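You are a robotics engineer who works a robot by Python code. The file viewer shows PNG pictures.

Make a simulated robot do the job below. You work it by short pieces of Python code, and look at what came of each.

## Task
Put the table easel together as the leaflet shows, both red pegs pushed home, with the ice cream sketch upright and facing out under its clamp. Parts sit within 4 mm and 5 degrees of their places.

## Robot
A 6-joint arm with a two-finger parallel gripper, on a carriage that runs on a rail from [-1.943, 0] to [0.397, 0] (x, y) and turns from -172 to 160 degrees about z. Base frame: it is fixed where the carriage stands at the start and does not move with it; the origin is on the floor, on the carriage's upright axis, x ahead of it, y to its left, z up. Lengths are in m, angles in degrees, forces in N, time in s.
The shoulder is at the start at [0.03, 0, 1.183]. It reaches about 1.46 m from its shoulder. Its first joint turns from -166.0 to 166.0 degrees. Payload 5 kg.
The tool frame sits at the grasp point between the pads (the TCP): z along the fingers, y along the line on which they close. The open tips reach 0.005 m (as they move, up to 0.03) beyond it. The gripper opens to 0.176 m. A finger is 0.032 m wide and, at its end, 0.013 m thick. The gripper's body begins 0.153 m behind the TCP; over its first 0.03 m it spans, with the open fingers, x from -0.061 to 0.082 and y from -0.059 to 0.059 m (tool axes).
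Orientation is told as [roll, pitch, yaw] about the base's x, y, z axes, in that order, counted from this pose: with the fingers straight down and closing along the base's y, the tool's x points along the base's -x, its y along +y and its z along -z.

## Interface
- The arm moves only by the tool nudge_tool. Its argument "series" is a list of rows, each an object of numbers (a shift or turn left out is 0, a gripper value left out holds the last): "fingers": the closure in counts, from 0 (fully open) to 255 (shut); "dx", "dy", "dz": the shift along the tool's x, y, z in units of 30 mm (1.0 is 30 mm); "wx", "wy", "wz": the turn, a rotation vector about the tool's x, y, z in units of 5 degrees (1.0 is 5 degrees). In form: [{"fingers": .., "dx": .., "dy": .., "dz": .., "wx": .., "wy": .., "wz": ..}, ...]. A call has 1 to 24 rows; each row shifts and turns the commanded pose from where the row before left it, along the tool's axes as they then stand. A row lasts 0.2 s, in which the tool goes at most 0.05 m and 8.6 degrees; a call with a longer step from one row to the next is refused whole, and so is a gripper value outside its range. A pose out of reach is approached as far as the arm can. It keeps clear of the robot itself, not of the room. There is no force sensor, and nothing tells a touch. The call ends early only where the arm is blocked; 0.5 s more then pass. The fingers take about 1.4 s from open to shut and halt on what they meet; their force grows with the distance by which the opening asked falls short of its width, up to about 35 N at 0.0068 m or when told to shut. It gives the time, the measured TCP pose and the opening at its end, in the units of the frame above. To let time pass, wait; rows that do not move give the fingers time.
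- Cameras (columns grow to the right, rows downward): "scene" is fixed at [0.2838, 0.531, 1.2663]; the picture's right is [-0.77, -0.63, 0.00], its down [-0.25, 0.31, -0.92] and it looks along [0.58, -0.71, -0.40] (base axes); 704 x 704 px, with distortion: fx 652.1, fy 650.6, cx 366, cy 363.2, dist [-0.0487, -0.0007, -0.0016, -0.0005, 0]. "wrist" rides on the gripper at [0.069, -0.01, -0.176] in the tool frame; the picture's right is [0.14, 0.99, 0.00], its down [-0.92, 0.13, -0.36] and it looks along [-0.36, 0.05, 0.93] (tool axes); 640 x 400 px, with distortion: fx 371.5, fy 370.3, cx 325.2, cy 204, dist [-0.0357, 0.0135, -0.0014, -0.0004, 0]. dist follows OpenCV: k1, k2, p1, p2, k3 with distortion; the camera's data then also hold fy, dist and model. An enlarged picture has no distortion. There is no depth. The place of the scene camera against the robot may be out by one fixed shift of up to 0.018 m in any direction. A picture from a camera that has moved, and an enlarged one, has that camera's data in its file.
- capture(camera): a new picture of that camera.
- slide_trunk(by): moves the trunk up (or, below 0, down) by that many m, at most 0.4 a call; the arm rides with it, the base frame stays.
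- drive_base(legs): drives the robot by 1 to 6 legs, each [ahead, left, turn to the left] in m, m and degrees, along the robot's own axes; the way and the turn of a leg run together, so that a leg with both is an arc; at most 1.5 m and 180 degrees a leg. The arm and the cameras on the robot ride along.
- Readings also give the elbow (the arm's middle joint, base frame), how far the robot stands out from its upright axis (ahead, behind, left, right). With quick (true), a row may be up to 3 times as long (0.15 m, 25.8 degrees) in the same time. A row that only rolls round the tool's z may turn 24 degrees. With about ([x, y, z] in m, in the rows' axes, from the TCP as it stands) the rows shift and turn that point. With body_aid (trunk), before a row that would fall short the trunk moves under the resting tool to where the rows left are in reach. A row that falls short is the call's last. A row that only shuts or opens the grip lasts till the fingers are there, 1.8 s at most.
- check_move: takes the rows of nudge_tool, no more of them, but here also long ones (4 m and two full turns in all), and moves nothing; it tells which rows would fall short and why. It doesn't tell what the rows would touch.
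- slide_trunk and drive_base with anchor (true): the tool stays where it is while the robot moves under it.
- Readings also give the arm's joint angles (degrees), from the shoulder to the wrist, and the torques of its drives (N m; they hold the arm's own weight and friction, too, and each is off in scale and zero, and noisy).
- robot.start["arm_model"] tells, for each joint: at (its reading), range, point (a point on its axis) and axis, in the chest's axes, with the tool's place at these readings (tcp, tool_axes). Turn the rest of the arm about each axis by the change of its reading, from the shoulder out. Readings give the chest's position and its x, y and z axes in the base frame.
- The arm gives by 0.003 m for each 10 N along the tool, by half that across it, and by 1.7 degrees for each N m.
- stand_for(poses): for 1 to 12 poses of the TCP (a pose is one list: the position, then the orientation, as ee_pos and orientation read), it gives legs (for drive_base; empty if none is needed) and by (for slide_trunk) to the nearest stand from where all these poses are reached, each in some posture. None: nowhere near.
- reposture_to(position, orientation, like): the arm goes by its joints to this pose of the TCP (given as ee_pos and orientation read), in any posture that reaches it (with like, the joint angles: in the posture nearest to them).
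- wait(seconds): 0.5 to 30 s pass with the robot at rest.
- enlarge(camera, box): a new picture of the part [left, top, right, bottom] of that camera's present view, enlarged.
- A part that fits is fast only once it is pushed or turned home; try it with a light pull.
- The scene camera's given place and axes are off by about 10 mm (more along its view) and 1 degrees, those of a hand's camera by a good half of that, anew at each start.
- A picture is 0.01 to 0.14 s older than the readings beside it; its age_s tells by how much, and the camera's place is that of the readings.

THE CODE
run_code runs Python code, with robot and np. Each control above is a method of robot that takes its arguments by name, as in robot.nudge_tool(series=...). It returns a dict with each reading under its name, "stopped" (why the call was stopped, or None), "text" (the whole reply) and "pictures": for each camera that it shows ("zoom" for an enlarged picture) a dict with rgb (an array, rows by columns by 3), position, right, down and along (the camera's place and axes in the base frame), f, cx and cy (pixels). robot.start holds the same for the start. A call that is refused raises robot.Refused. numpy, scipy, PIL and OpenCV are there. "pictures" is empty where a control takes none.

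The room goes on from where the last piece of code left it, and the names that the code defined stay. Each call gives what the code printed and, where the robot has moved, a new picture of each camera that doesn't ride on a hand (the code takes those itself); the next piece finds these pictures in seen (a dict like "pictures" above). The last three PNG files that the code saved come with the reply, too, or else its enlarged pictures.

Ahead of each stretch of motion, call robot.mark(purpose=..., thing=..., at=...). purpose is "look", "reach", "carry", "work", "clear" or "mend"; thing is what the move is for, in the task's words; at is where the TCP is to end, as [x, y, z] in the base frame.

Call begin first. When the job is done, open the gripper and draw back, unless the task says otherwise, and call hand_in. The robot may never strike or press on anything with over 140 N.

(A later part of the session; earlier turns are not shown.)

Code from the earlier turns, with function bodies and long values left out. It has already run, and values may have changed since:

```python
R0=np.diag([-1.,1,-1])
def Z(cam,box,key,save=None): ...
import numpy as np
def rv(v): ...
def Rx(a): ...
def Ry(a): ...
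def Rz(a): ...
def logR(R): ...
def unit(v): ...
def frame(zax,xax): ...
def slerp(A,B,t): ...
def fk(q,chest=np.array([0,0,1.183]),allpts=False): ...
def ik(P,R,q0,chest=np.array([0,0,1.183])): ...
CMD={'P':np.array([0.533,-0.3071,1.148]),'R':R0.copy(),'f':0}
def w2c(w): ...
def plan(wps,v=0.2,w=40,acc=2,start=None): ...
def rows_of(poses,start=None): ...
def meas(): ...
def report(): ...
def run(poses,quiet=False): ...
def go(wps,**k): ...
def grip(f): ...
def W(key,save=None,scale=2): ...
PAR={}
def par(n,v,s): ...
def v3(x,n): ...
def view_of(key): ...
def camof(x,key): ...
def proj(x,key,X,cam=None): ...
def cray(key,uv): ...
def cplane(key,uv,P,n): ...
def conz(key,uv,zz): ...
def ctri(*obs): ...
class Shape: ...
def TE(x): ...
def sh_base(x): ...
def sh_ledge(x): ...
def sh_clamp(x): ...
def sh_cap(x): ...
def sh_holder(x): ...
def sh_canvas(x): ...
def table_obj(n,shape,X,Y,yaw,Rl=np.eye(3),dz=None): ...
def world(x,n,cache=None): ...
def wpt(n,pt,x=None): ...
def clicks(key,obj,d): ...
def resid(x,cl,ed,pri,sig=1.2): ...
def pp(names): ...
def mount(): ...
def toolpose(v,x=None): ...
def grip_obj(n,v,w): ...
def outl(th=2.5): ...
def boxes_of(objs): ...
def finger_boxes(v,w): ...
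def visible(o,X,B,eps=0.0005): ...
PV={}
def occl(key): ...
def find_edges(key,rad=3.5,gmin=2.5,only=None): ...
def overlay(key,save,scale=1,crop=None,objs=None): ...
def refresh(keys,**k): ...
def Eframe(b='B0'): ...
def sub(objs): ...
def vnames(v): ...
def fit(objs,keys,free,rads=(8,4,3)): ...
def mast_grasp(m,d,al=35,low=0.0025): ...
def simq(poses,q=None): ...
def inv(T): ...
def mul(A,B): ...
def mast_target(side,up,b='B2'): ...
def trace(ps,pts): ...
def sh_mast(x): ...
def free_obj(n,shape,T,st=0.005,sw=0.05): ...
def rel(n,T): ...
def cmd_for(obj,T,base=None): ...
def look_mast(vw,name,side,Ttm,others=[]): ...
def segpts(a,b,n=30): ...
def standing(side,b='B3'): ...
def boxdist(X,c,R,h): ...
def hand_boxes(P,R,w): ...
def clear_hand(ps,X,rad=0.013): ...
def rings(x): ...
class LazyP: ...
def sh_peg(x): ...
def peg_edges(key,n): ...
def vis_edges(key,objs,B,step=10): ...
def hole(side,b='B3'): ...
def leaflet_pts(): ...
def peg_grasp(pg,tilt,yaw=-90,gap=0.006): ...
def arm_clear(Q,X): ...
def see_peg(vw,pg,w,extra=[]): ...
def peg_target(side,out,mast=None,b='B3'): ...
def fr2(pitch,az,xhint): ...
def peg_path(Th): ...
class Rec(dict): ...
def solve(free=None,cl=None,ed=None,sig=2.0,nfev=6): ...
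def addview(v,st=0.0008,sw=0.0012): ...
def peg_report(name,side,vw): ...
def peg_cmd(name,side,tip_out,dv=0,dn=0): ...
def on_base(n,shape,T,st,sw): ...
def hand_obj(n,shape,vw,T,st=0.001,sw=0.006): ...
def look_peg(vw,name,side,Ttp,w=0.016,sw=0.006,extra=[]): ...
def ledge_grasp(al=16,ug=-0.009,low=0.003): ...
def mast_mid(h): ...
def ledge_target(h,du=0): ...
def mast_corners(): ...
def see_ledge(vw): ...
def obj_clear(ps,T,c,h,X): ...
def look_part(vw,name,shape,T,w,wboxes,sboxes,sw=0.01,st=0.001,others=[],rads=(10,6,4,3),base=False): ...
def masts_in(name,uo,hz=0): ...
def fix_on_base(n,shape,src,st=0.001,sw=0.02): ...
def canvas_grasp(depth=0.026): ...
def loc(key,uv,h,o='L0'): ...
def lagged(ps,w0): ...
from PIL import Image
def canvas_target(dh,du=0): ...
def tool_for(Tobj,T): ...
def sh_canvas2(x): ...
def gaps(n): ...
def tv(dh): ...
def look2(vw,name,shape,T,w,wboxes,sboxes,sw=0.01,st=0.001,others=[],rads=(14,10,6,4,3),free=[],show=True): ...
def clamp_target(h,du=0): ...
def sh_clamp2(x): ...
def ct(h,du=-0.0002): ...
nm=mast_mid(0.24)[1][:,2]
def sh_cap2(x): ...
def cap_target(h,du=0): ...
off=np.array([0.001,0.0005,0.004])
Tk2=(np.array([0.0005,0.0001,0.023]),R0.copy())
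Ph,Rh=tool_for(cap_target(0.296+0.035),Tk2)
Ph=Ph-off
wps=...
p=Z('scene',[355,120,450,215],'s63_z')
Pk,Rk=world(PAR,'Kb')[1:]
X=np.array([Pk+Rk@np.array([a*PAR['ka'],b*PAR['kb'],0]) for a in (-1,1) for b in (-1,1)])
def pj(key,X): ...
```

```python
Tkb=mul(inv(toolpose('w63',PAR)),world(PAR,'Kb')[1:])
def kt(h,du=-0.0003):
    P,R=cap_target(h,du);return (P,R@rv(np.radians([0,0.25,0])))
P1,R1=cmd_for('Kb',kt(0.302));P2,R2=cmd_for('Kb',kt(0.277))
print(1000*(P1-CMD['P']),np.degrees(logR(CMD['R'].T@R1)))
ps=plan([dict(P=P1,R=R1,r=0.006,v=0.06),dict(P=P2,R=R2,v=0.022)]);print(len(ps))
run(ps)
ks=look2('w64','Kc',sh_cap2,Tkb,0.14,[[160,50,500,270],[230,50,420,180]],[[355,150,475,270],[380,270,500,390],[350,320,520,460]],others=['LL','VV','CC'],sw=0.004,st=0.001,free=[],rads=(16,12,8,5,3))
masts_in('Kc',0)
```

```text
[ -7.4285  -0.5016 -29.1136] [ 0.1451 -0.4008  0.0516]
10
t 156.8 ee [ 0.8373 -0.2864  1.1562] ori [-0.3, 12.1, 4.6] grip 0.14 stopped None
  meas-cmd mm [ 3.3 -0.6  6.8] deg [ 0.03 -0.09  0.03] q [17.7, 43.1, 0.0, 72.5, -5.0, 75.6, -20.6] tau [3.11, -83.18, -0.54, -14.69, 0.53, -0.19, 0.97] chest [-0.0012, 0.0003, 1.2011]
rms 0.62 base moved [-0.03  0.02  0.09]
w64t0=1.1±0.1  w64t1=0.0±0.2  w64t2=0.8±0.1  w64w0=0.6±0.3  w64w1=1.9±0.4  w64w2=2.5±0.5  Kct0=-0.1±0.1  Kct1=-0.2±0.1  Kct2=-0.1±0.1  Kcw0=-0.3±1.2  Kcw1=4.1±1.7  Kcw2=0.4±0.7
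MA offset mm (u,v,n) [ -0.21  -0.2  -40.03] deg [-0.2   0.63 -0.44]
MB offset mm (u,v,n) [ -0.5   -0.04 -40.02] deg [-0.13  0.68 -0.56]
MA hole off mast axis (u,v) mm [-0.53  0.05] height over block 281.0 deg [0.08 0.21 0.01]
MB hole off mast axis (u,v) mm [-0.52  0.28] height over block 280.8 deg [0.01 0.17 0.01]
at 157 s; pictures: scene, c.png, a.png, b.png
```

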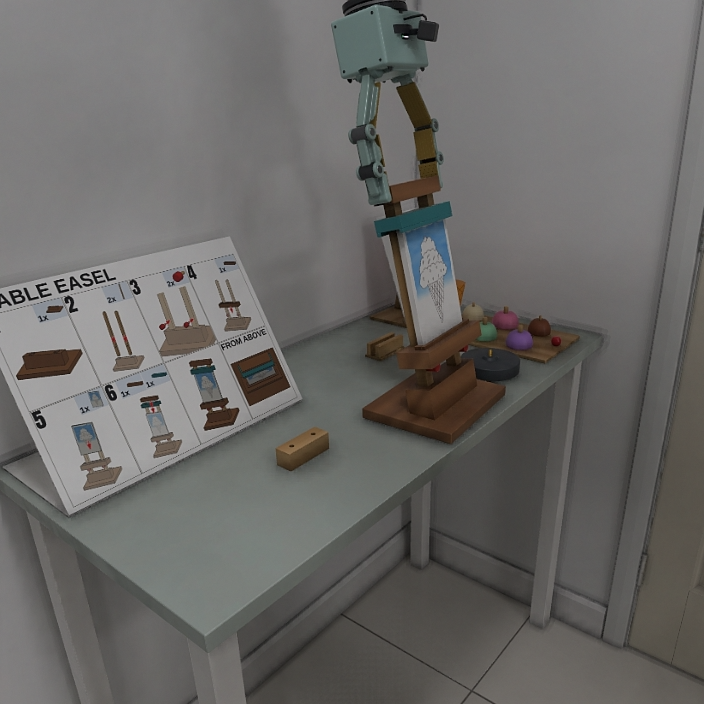

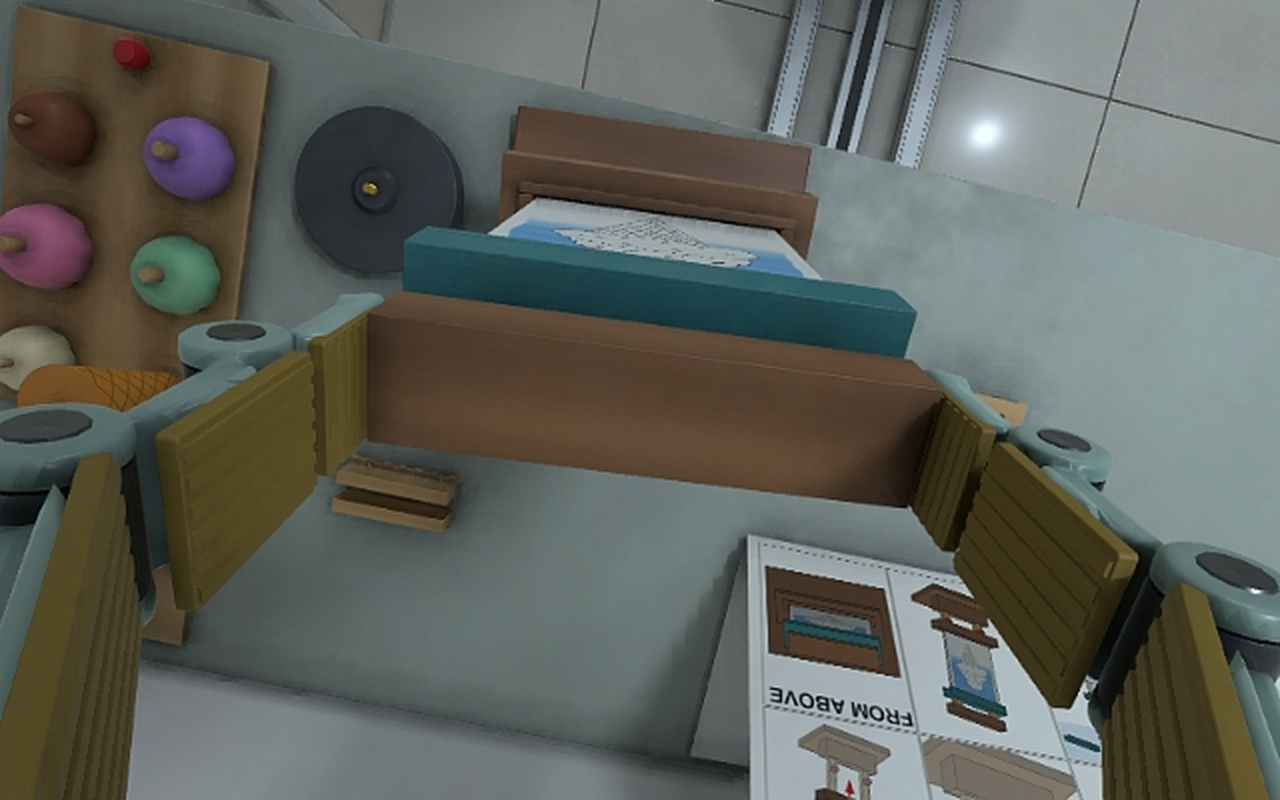

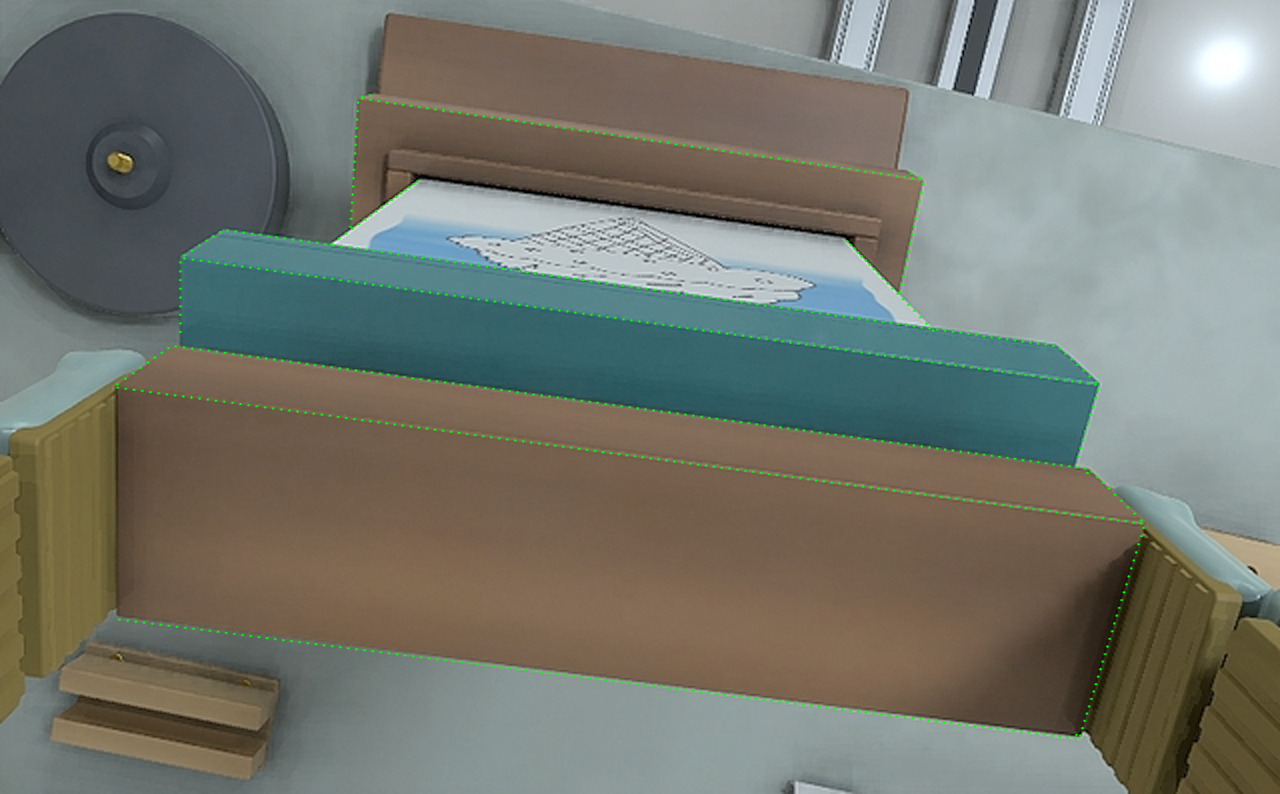

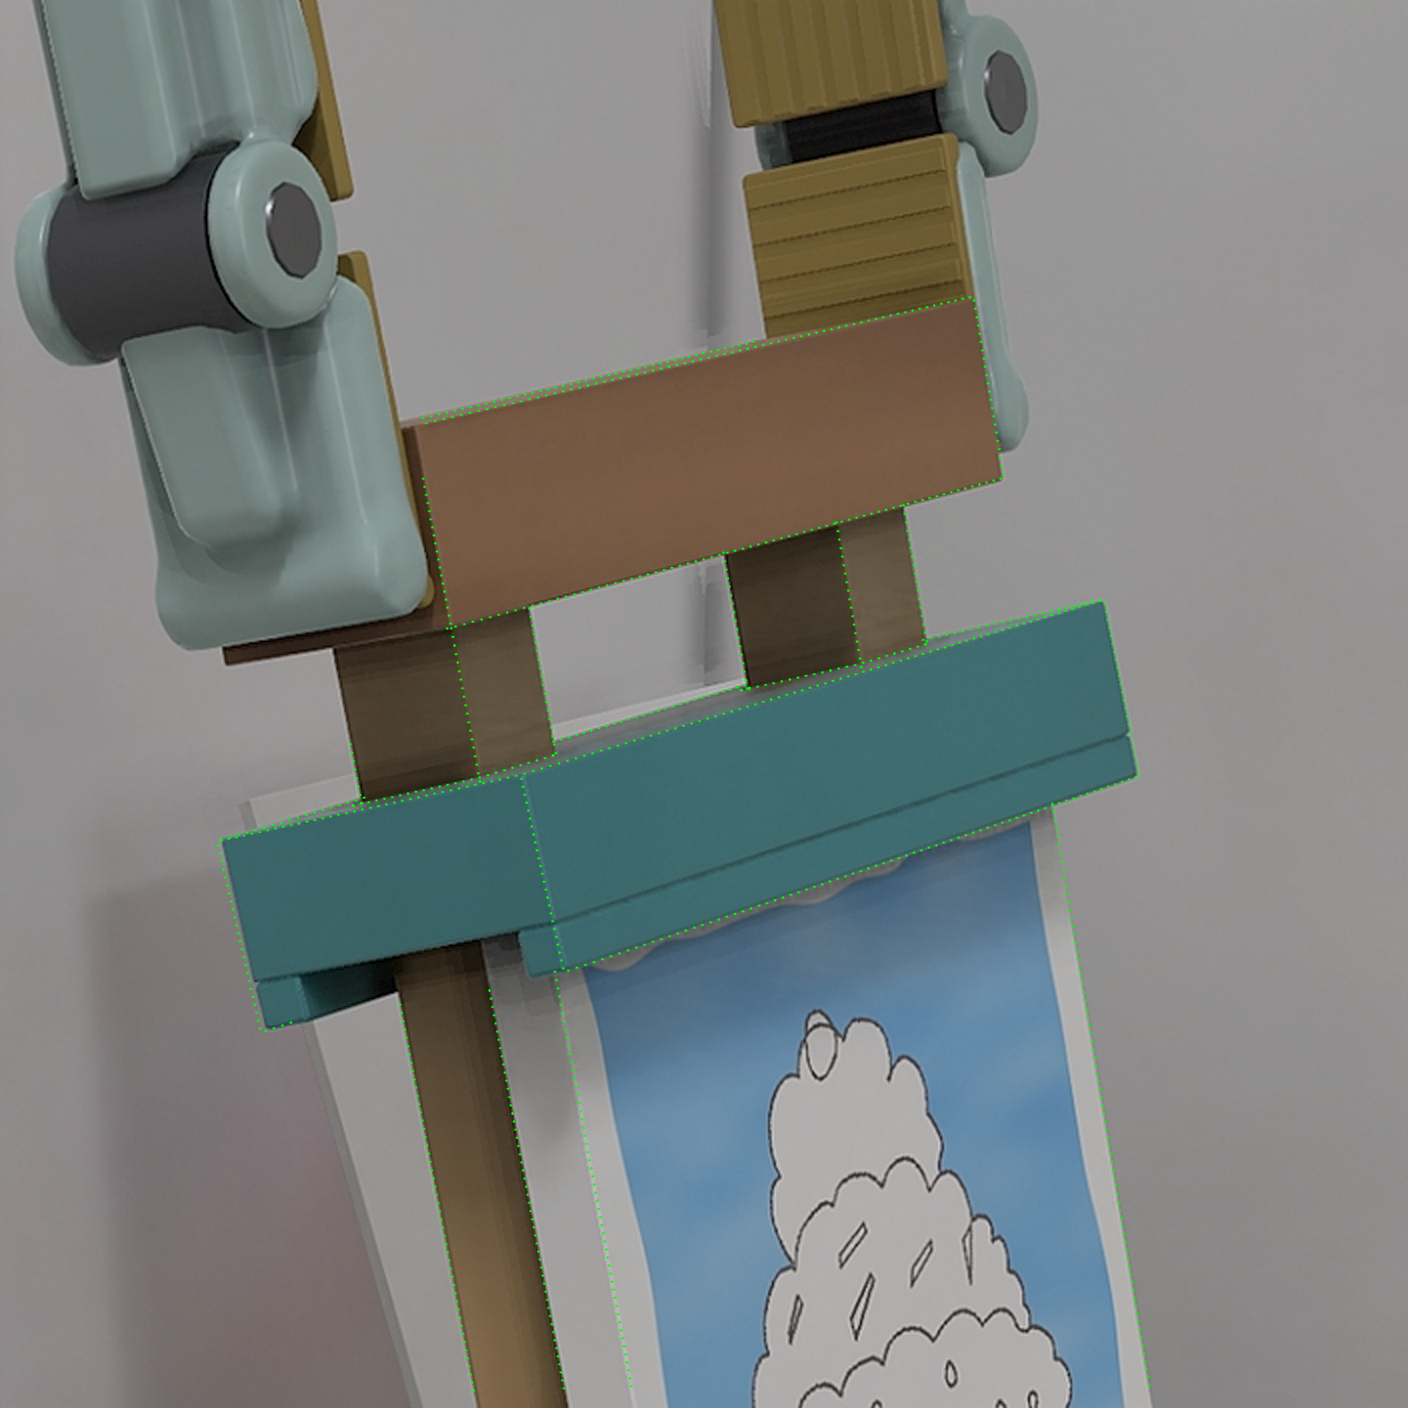

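```python
robot.mark(purpose='work',thing='cap',at=[float(v) for v in CMD['P']])
P0_=CMD['P'].copy();Pe=P0_-nm*0.005
run([(P0_*0.6+Pe*0.4,CMD['R'],255),(P0_*0.2+Pe*0.8,CMD['R'],255),(Pe,CMD['R'],255)])
Tkc=mul(inv(toolpose('w64',PAR)),world(PAR,'Kc')[1:])
ks=look2('w65','Kd',sh_cap2,Tkc,0.14,[[160,50,500,270],[230,50,420,180]],[[355,150,475,270],[380,270,500,390],[350,320,520,460]],others=['LL','VV','CC'],sw=0.004,st=0.001,free=[],rads=(16,12,8,5,3),show=False)
masts_in('Kd',0)
overlay('s65_0','b.png',2)
p=Z('scene',[175,350,255,440],'s65_l');Image.fromarray(np.clip(255*(p['rgb']/255.)**0.6,0,255).astype(np.uint8)).resize((1408,1408),Image.BICUBIC).save('c.png')
```

```text
t 157.5 ee [ 0.8376 -0.2869  1.156 ] ori [-0.3, 12.1, 4.6] grip 0.14 stopped None
  meas-cmd mm [ 4.7 -1.  11.4] deg [ 0.03 -0.09  0.03] q [17.7, 43.1, 0.0, 72.4, -4.9, 75.6, -20.7] tau [5.43, -70.47, 0.02, -8.35, 0.59, -0.32, 0.64] chest [-0.0015, 0.0004, 1.2011]
rms 0.66 base moved [-0.01  0.05 -0.08]
w65t0=-0.8±0.1  w65t1=0.4±0.1  w65t2=0.2±0.1  w65w0=-1.1±0.3  w65w1=1.9±0.4  w65w2=1.4±0.5  Kdt0=-0.1±0.1  Kdt1=0.1±0.1  Kdt2=-0.1±0.1  Kdw0=1.2±1.1  Kdw1=5.8±1.8  Kdw2=-0.1±0.7
MA offset mm (u,v,n) [ -0.21  -0.2  -40.03] deg [-0.2   0.63 -0.44]
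MB offset mm (u,v,n) [ -0.5   -0.04 -40.02] deg [-0.13  0.68 -0.56]
MA hole off mast axis (u,v) mm [-0.48 -0.12] height over block 280.6 deg [ 0.14  0.45 -0.01]
MB hole off mast axis (u,v) mm [-0.43  0.11] height over block 280.5 deg [ 0.07  0.4  -0.01]
at 158 s; pictures: scene, b.png, c.png
```

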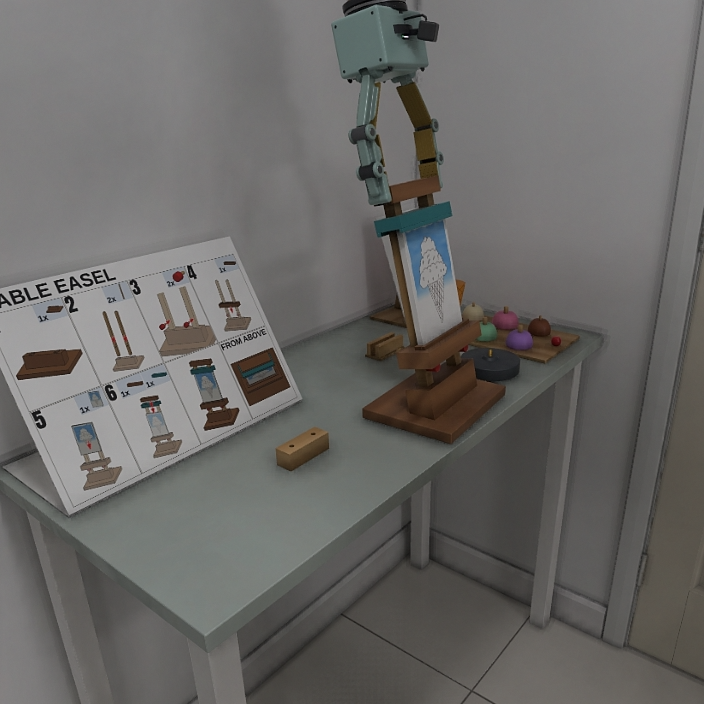

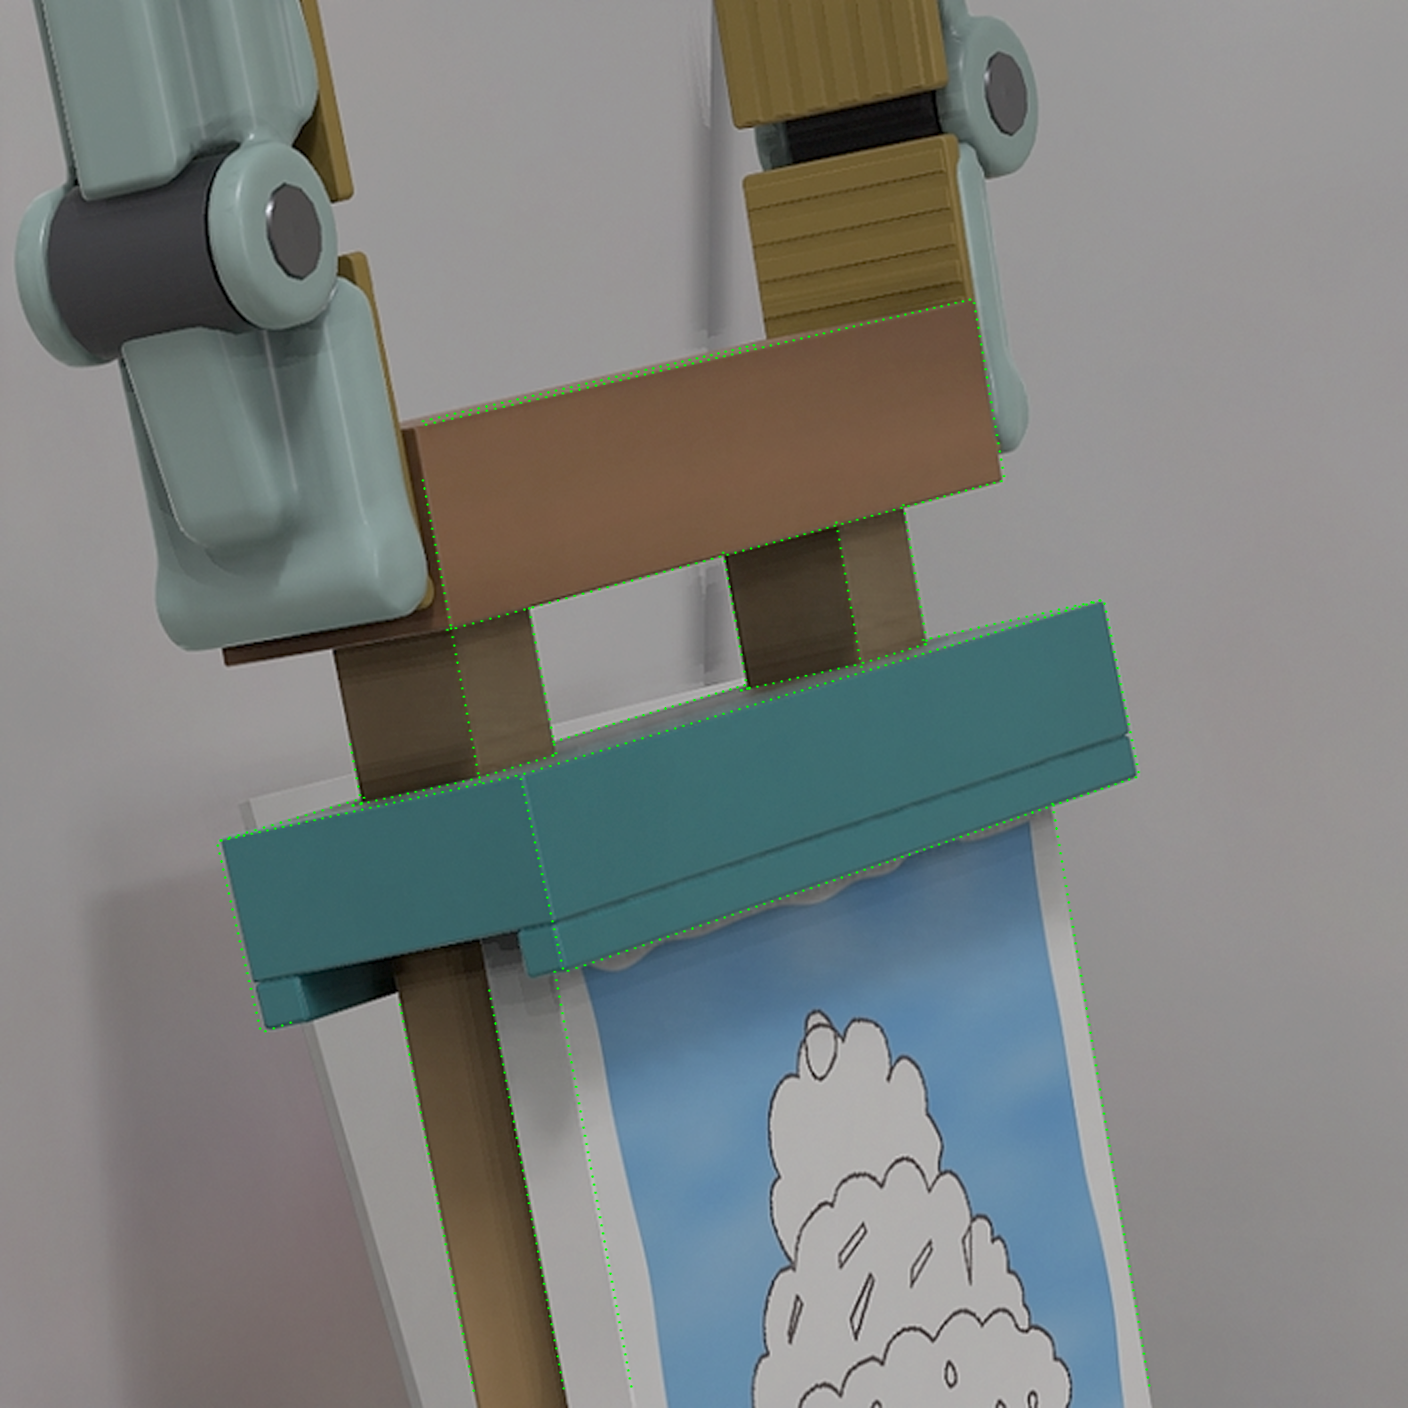

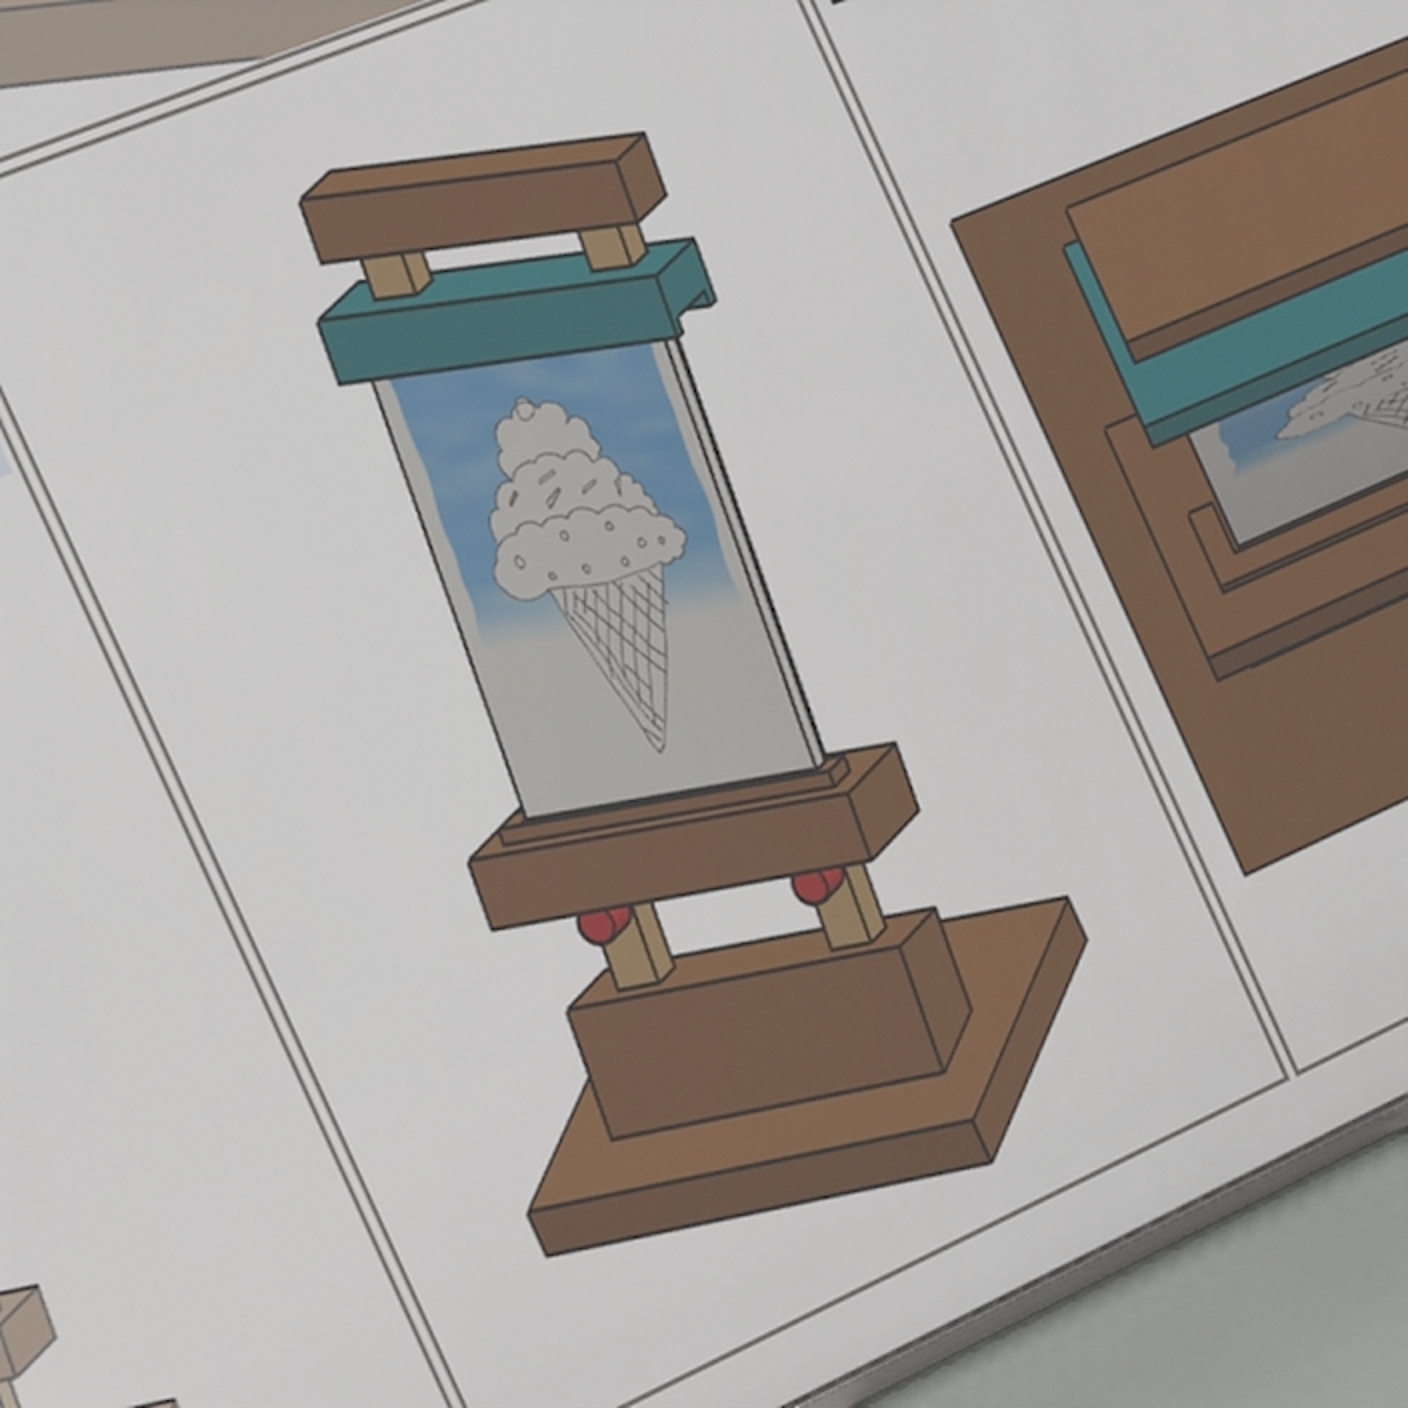

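```python
from scipy.optimize import least_squares
E=Eframe('B3');sB,PB,RB=world(PAR,'B3')
print({k:np.round(1000*E[1].T@(PB+RB@v-E[0]),1).tolist() for k,v in sB.p.items()})
for n in ('LL','VV','CC','Kd'):
    P,R=world(PAR,n)[1:];print(n,np.round(1000*E[1].T@(P-E[0]),1),np.round(np.degrees(logR(E[1].T@R)),2))
```

```text
{'p---': [-57.6, -99.5, -76.5], 'p--+': [-61.7, -99.5, -57.2], 'p-+-': [-57.6, 99.5, -76.5], 'p-++': [-61.7, 99.5, -57.2], 'p+--': [97.3, -99.5, -43.8], 'p+-+': [93.2, -99.5, -24.4], 'p++-': [97.3, 99.5, -43.8], 'p+++': [93.2, 99.5, -24.4], 'b---': [-21.9, -75.0, -50.0], 'b--+': [-21.9, -75.0, -0.0], 'b-+-': [-21.9, 75.0, -50.0], 'b-++': [-21.9, 75.0, -0.0], 'b+--': [21.9, -75.0, -50.0], 'b+-+': [21.9, -75.0, -0.0], 'b++-': [21.9, 75.0, -50.0], 'b+++': [21.9, 75.0, -0.0], 'h+--': [-9.2, 38.8, -0.0], 'h+-+': [-9.2, 57.4, -0.0], 'h++-': [9.3, 38.8, -0.0], 'h+++': [9.3, 57.4, -0.0], 'h---': [-9.2, -57.4, -0.0], 'h--+': [-9.2, -38.8, -0.0], 'h-+-': [9.3, -57.4, -0.0], 'h-++': [9.3, -38.8, -0.0], 'f--': [-21.9, -75.0, -48.8], 'f-+': [-21.9, 75.0, -48.8], 'f+-': [21.9, -75.0, -39.5], 'f++': [21.9, 75.0, -39.5]}
LL [-10.4   0.6  37.8] [-0.17  0.39 -0.01]
VV [-13.8   0.6  65.8] [0.19 0.82 0.11]
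CC [ -2.4   1.3 237.8] [-0.06  3.11 -0.05]
Kd [  2.8   0.8 280.5] [-0.06  1.08 -0.01]
at 158 s; pictures: none, as the robot has not moved
```

```python
def pts(z):
    lh,ch_,kh_,cu_,ku_=z
    L=[((-21.9,75,0),(569,1010)),((-21.9,-75,0),(901,946)),((21.9,-75,0),(935,908)),
    ((-9,57,0),(619,989)),((-9,39,0),(660,982)),((9,39,0),(675,966)),((-9,-39,0),(832,949)),((-9,-57,0),(872,941)),((9,-57,0),(886,925)),
    ((-61.7,99.5,-57.2),(528,1213)),((-61.7,-99.5,-57.2),(974,1120)),((93.2,-99.5,-24.4),(1067,897)),((-57.6,99.5,-76.5),(547,1256)),((-57.6,-99.5,-76.5),(992,1162)),((97.3,-99.5,-43.8),(1087,940)),
    ((-21.9,75,-48.8),(612,1139)),((-21.9,-75,-48.8),(945,1071)),((21.9,-75,-39.5),(972,1010)),
    ((-40,85,lh+26),(469,860)),((-40,-85,lh+26),(849,793)),((18,-85,lh+26),(894,743)),((-40,85,lh),(493,930)),((-40,-85,lh),(872,860)),((18,-85,lh),(919,810)),
    ((cu_-22.8,75,ch_+24),(319,322)),((cu_-22.8,-75,ch_+24),(657,275)),((cu_+22.8,-75,ch_+24),(694,238)),((cu_+22.8,75,ch_+24),(357,282)),((cu_-22.8,75,ch_),(340,384)),((cu_-22.8,-75,ch_),(679,335)),((cu_+22.8,-75,ch_),(716,299)),
    ((ku_-17,70,kh_+24),(301,202)),((ku_-17,-70,kh_+24),(617,160)),((ku_+17,-70,kh_+24),(644,133)),((ku_+17,70,kh_+24),(329,172)),((ku_-17,70,kh_),(321,264)),((ku_-17,-70,kh_),(638,222)),((ku_+17,-70,kh_),(666,195))]
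    return np.array([a for a,b in L],float),np.array([b for a,b in L],float)
def dlt(X,U):
    A=[];b=[]
    for x,u in zip(X/100,U/1000):
        A.append([*x,1,0,0,0,0,*(-u[0]*x)]);b.append(u[0]);A.append([0,0,0,0,*x,1,*(-u[1]*x)]);b.append(u[1])
    p=np.linalg.lstsq(np.array(A),np.array(b),rcond=None)[0];M=np.r_[p,1].reshape(3,4);h=np.c_[X/100,np.ones(len(X))]@M.T
    return (h[:,:2]/h[:,2:]*1000-U).ravel()
s=least_squares(lambda z:dlt(*pts([z[0],237.7,z[1],-4.7,z[2]])),[37,280,0]);print('clamp fixed: ledge,cap h,cap u',s.x,np.sqrt(np.mean(s.fun**2)))
s=least_squares(lambda z:dlt(*pts([37.6,z[0],z[1],-4.7,z[2]])),[237,280,0]);print('ledge fixed: clamp,cap h,cap u',s.x,np.sqrt(np.mean(s.fun**2)))
```

```text
clamp fixed: ledge,cap h,cap u [ 37.6213 279.5171  -0.5799] 1.0805501066142438
ledge fixed: clamp,cap h,cap u [238.9226 280.9543  -0.5698] 1.0542430692391214
at 158 s; pictures: none, as the robot has not moved
```

```python
Pend=np.array([0.745,-0.27,1.30])
robot.mark(purpose='clear',thing='cap',at=[float(v) for v in Pend])
P0_=CMD['P'].copy();Pu=P0_+nm*0.0082
run([(P0_*0.5+Pu*0.5,CMD['R'],255),(Pu,CMD['R'],255),(Pu,CMD['R'],w2c(0.166))])
Z('scene',[355,150,475,270],'s66_0','a.png');W('w66','b.png')
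wps=[dict(P=Pu+nm*0.075,r=0.03,v=0.12,f=0),dict(P=Pend,R=slerp(CMD['R'],R0,0.8))]
ps=plan(wps,v=0.18);Q=simq(ps)
KX=np.concatenate([segpts(wpt('Kd',a),wpt('Kd',b),30) for a,b in world(PAR,'Kd')[0].e])
print(np.round(clear_hand(ps,KX,0),3))
```

```text
t 158.6 ee [ 0.8373 -0.2879  1.1565] ori [-0.3, 12.1, 4.6] grip 0.1659 stopped None
  meas-cmd mm [ 2.6 -2.2  3.9] deg [ 0.03 -0.09  0.03] q [17.7, 43.1, 0.0, 72.5, -5.0, 75.6, -20.7] tau [1.98, -93.99, -0.45, -16.93, 0.52, -0.49, 0.87] chest [-0.001, 0.0001, 1.2009]
9 rows; end q [ 20.  26.   0.  86.  -1.  70. -21.] min [ 17.  26.   0.  67.  -5.  70. -21.] max [ 20.  43.   0.  86.  -1.  82. -20.] max step [1. 4. 0. 6. 1. 4. 0.]
hand clearance 0.013 at row 0
[0.013 0.016 0.035 0.058 0.077 0.093 0.118 0.136 0.146]
at 159 s; pictures: scene, a.png, b.png
```

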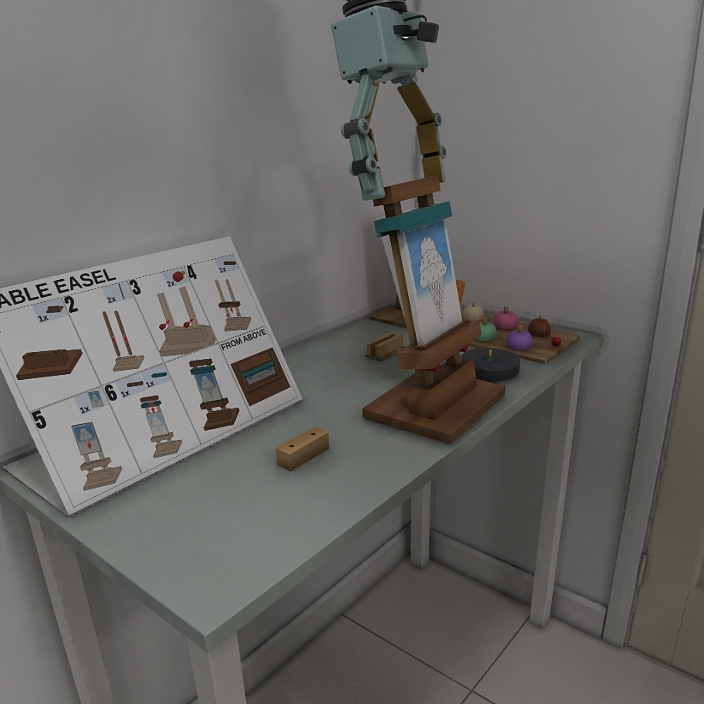

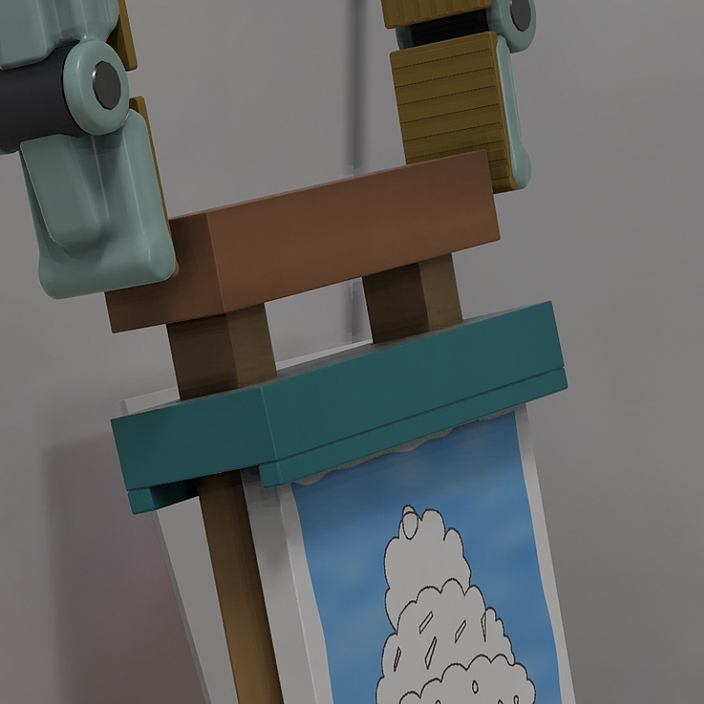

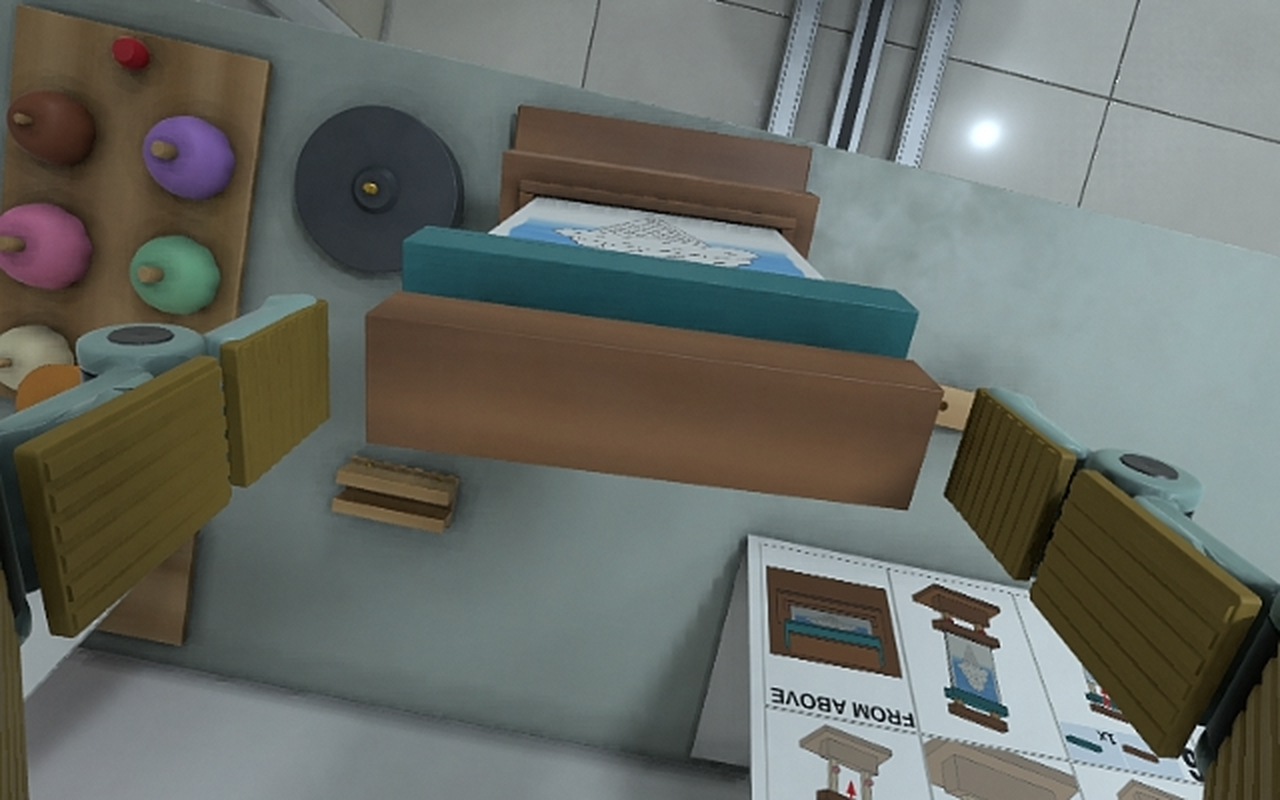

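```python
run(ps)
W('w67','c.png');addview('w67')
fix_on_base('KK',sh_cap2,'Kd',st=0.001,sw=0.02)
Z('wrist',[200,120,460,330],'w67_0')
for i,b in enumerate([[355,160,475,280],[380,270,500,390],[350,320,520,460]]): Z('scene',b,f's67_{i}')
ks=['w67_0','s67_0','s67_1','s67_2'];ob=['B3','MA','MB','LL','VV','CC','KK']
for k in ks: PV[k]=(ob,[],('w67',0.176))
fit(ob,ks,vnames('w67')+['B3x','B3y','B3a']+[q for o in ('LL','CC','KK','MA','MB') for q in vnames(o)],rads=(12,8,5,3))
E=Eframe('B3')
for n,hc,nom in (('LL',0.013,(-10.97,0,50.6)),('VV',0.09,(-14.5,0,153.6)),('CC',0.015,(-4.6,0,252.6)),('KK',0.012,(0,0,292.5)),('MA',0.168,(0,-48.1,128)),('MB',0.168,(0,48.1,128))):
    P,R=world(PAR,n)[1:];c=1000*E[1].T@(P+R[:,2]*hc-E[0]);print(n,'centre off mm',np.round(c-nom,1),round(np.linalg.norm(c-nom),1),'deg',np.round(np.degrees(logR(E[1].T@R)),2))
overlay('w67_0','a.png',2);Z('scene',[395,340,485,400],'s67_p','b.png');
```

```text
t 160.9 ee [ 0.745  -0.271   1.3039] ori [-0.2, 2.3, 0.8] grip 0.1748 stopped None
  meas-cmd mm [ 0.  -1.   3.9] deg [-0.06 -0.14 -0.11] q [20.2, 25.8, 0.0, 85.6, -1.1, 70.8, -20.7] tau [2.39, -75.0, 1.32, -18.49, 0.32, -0.85, 0.6] chest [-0.0007, -0.0002, 1.2009]
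rms 0.75
w67t0=-0.6±0.4  w67t1=-0.0±0.4  w67t2=1.2±0.3  w67w0=0.4±0.8  w67w1=0.4±0.9  w67w2=-0.8±0.9  B3x=777.3±0.0  B3y=-290.7±0.1  B3a=79.9±0.4  LLt0=-0.5±0.2  LLt1=0.6±0.3  LLt2=0.2±0.1  LLw0=-1.8±0.6  LLw1=-6.2±1.6  LLw2=1.1±0.7  CCt0=-0.1±0.1  CCt1=-0.3±0.2  CCt2=-0.0±0.0  CCw0=1.4±0.5  CCw1=35.5±1.6  CCw2=5.6±0.9  KKt0=0.2±0.1  KKt1=-0.1±0.2  KKt2=0.2±0.0  KKw0=3.4±0.5  KKw1=4.3±1.9  KKw2=3.9±0.9  MAt0=-0.3±0.2  MAt1=-0.1±0.3  MAt2=0.0±0.0  MAw0=-3.2±1.5  MAw1=11.6±0.9  MAw2=0.7±4.4  MBt0=-0.4±0.2  MBt1=-0.3±0.3  MBt2=0.0±0.0  MBw0=-2.8±1.3  MBw1=11.8±0.9  MBw2=-10.6±4.4
LL centre off mm [0.7 0.5 0.2] 0.9 deg [-0.09  0.47  0.06]
VV centre off mm [1.9 0.3 2.2] 3.0 deg [0.19 0.82 0.11]
CC centre off mm [3.3 1.  0.3] 3.5 deg [0.06 3.03 0.12]
KK centre off mm [3.3 0.7 0.3] 3.4 deg [0.13 1.33 0.21]
MA centre off mm [ 1.7  0.4 -0. ] 1.7 deg [-0.19  0.66  0.04]
MB centre off mm [ 1.5  0.2 -0. ] 1.5 deg [-0.16  0.67 -0.61]
at 161 s; pictures: scene, c.png, a.png, b.png
```

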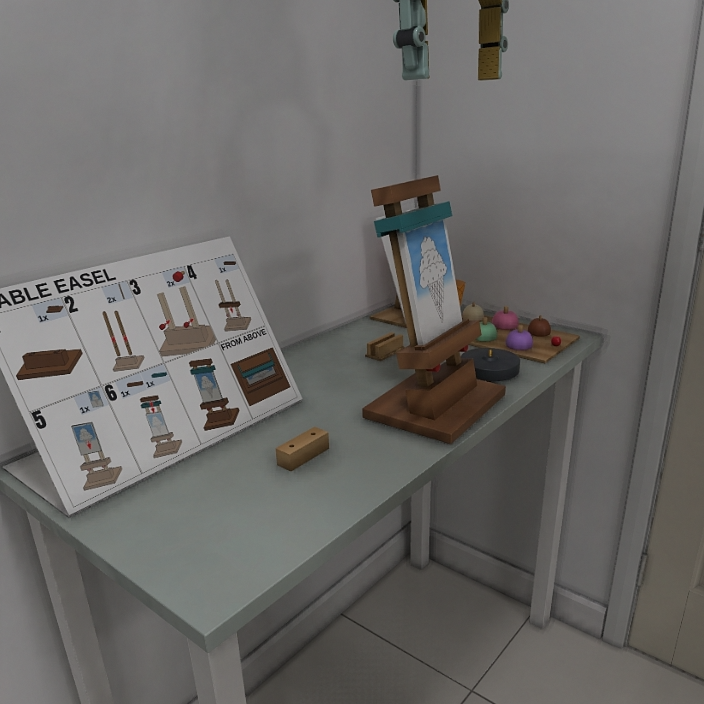

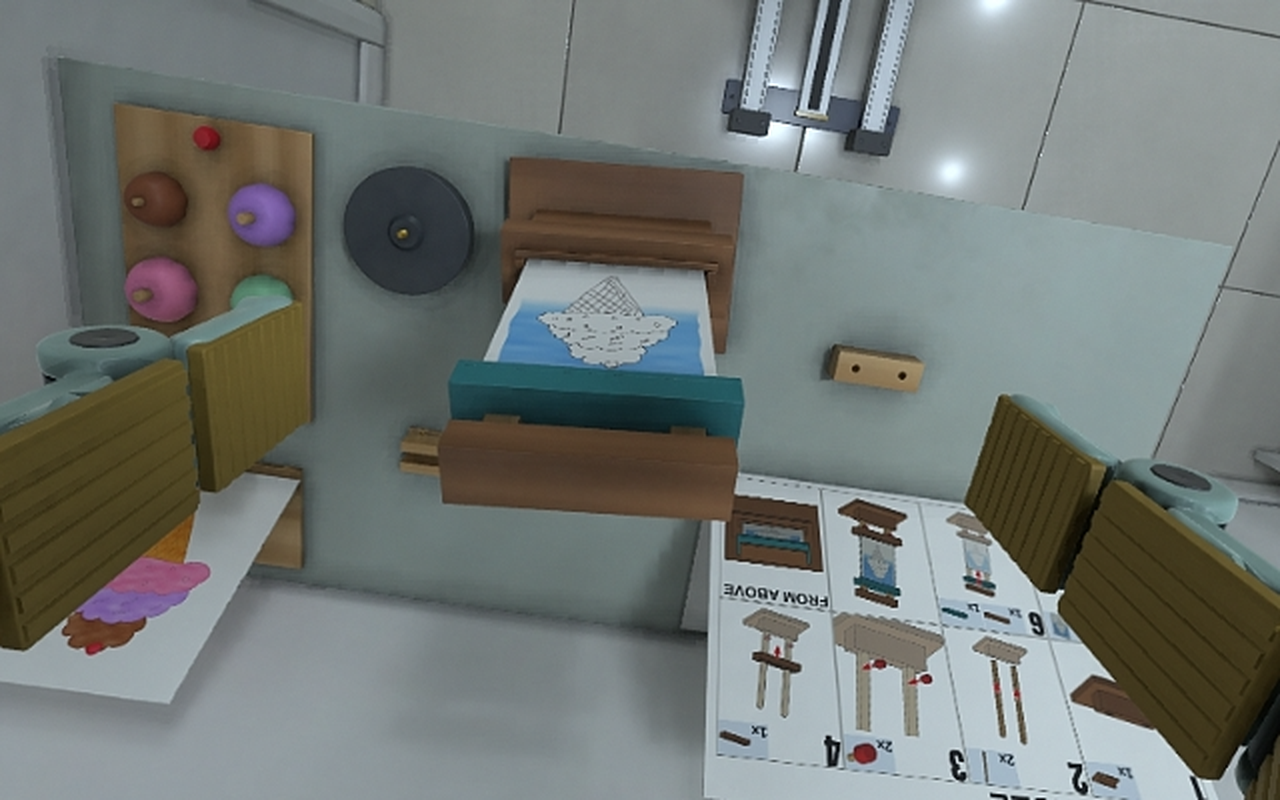

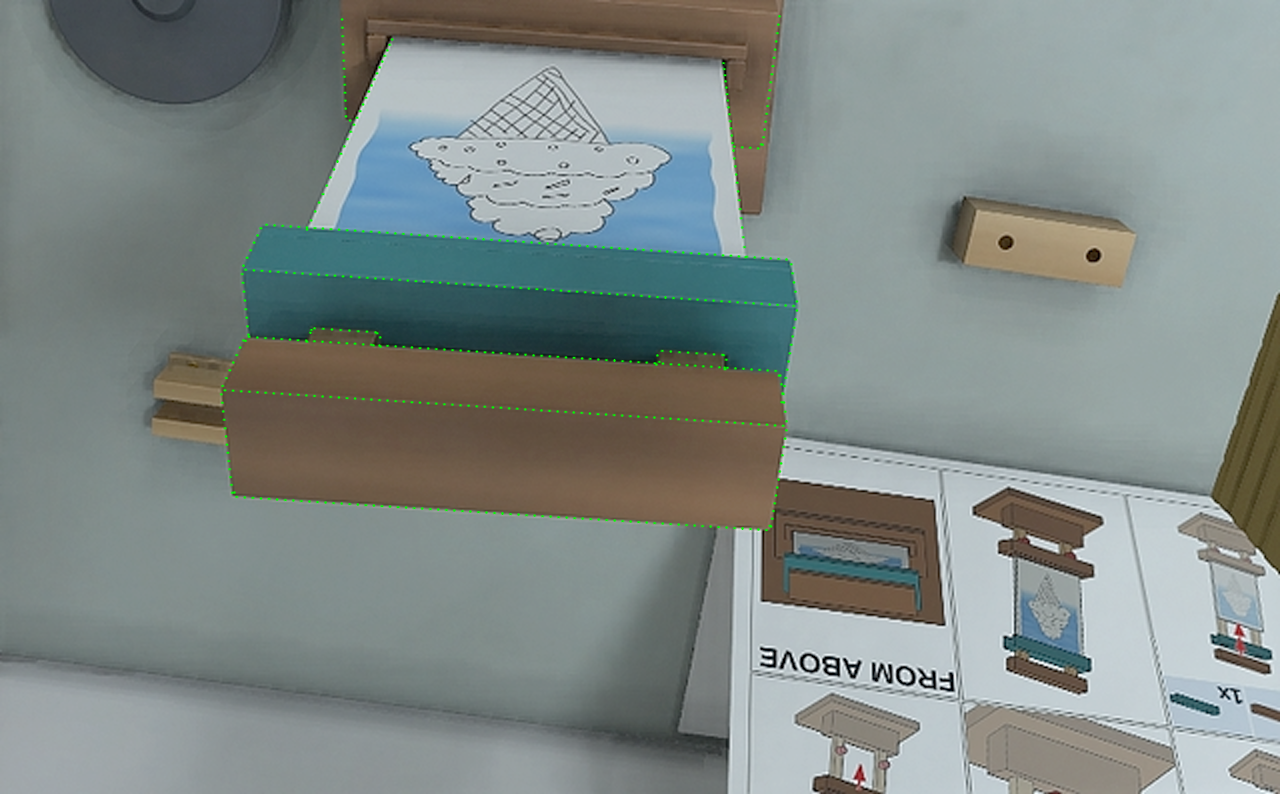

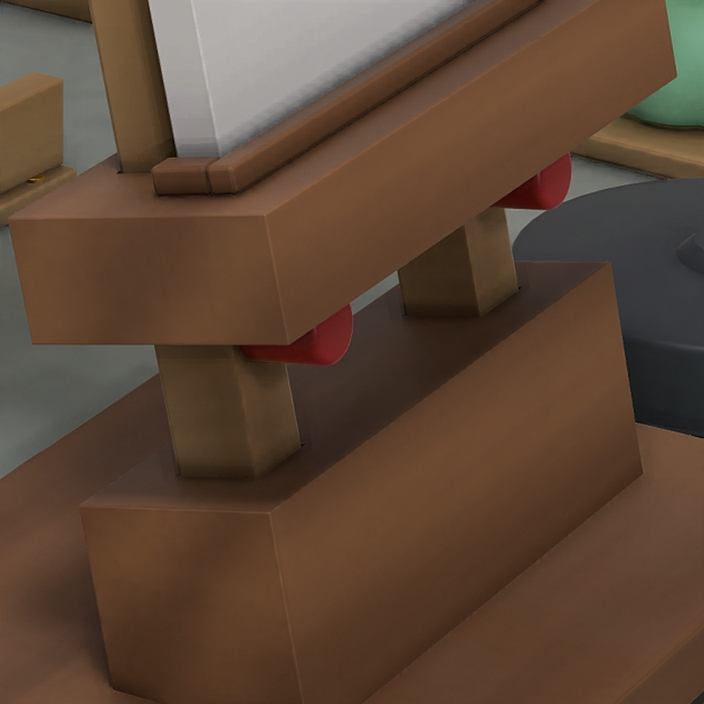

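```python
r=robot.capture(camera='scene');now=r['pictures']['scene']['rgb'];first=robot.start['pictures']['scene']['rgb']
Image.fromarray(np.hstack([first,now])).save('a.png')
Z('scene',[340,160,600,450],'s68_0','b.png')
p=Z('scene',[415,340,480,390],'s68_1');Image.fromarray(np.clip(255*(p['rgb']/255.)**0.55,0,255).astype(np.uint8)).save('c.png')
```

```text
at 161 s; pictures: a.png, b.png, c.png
```

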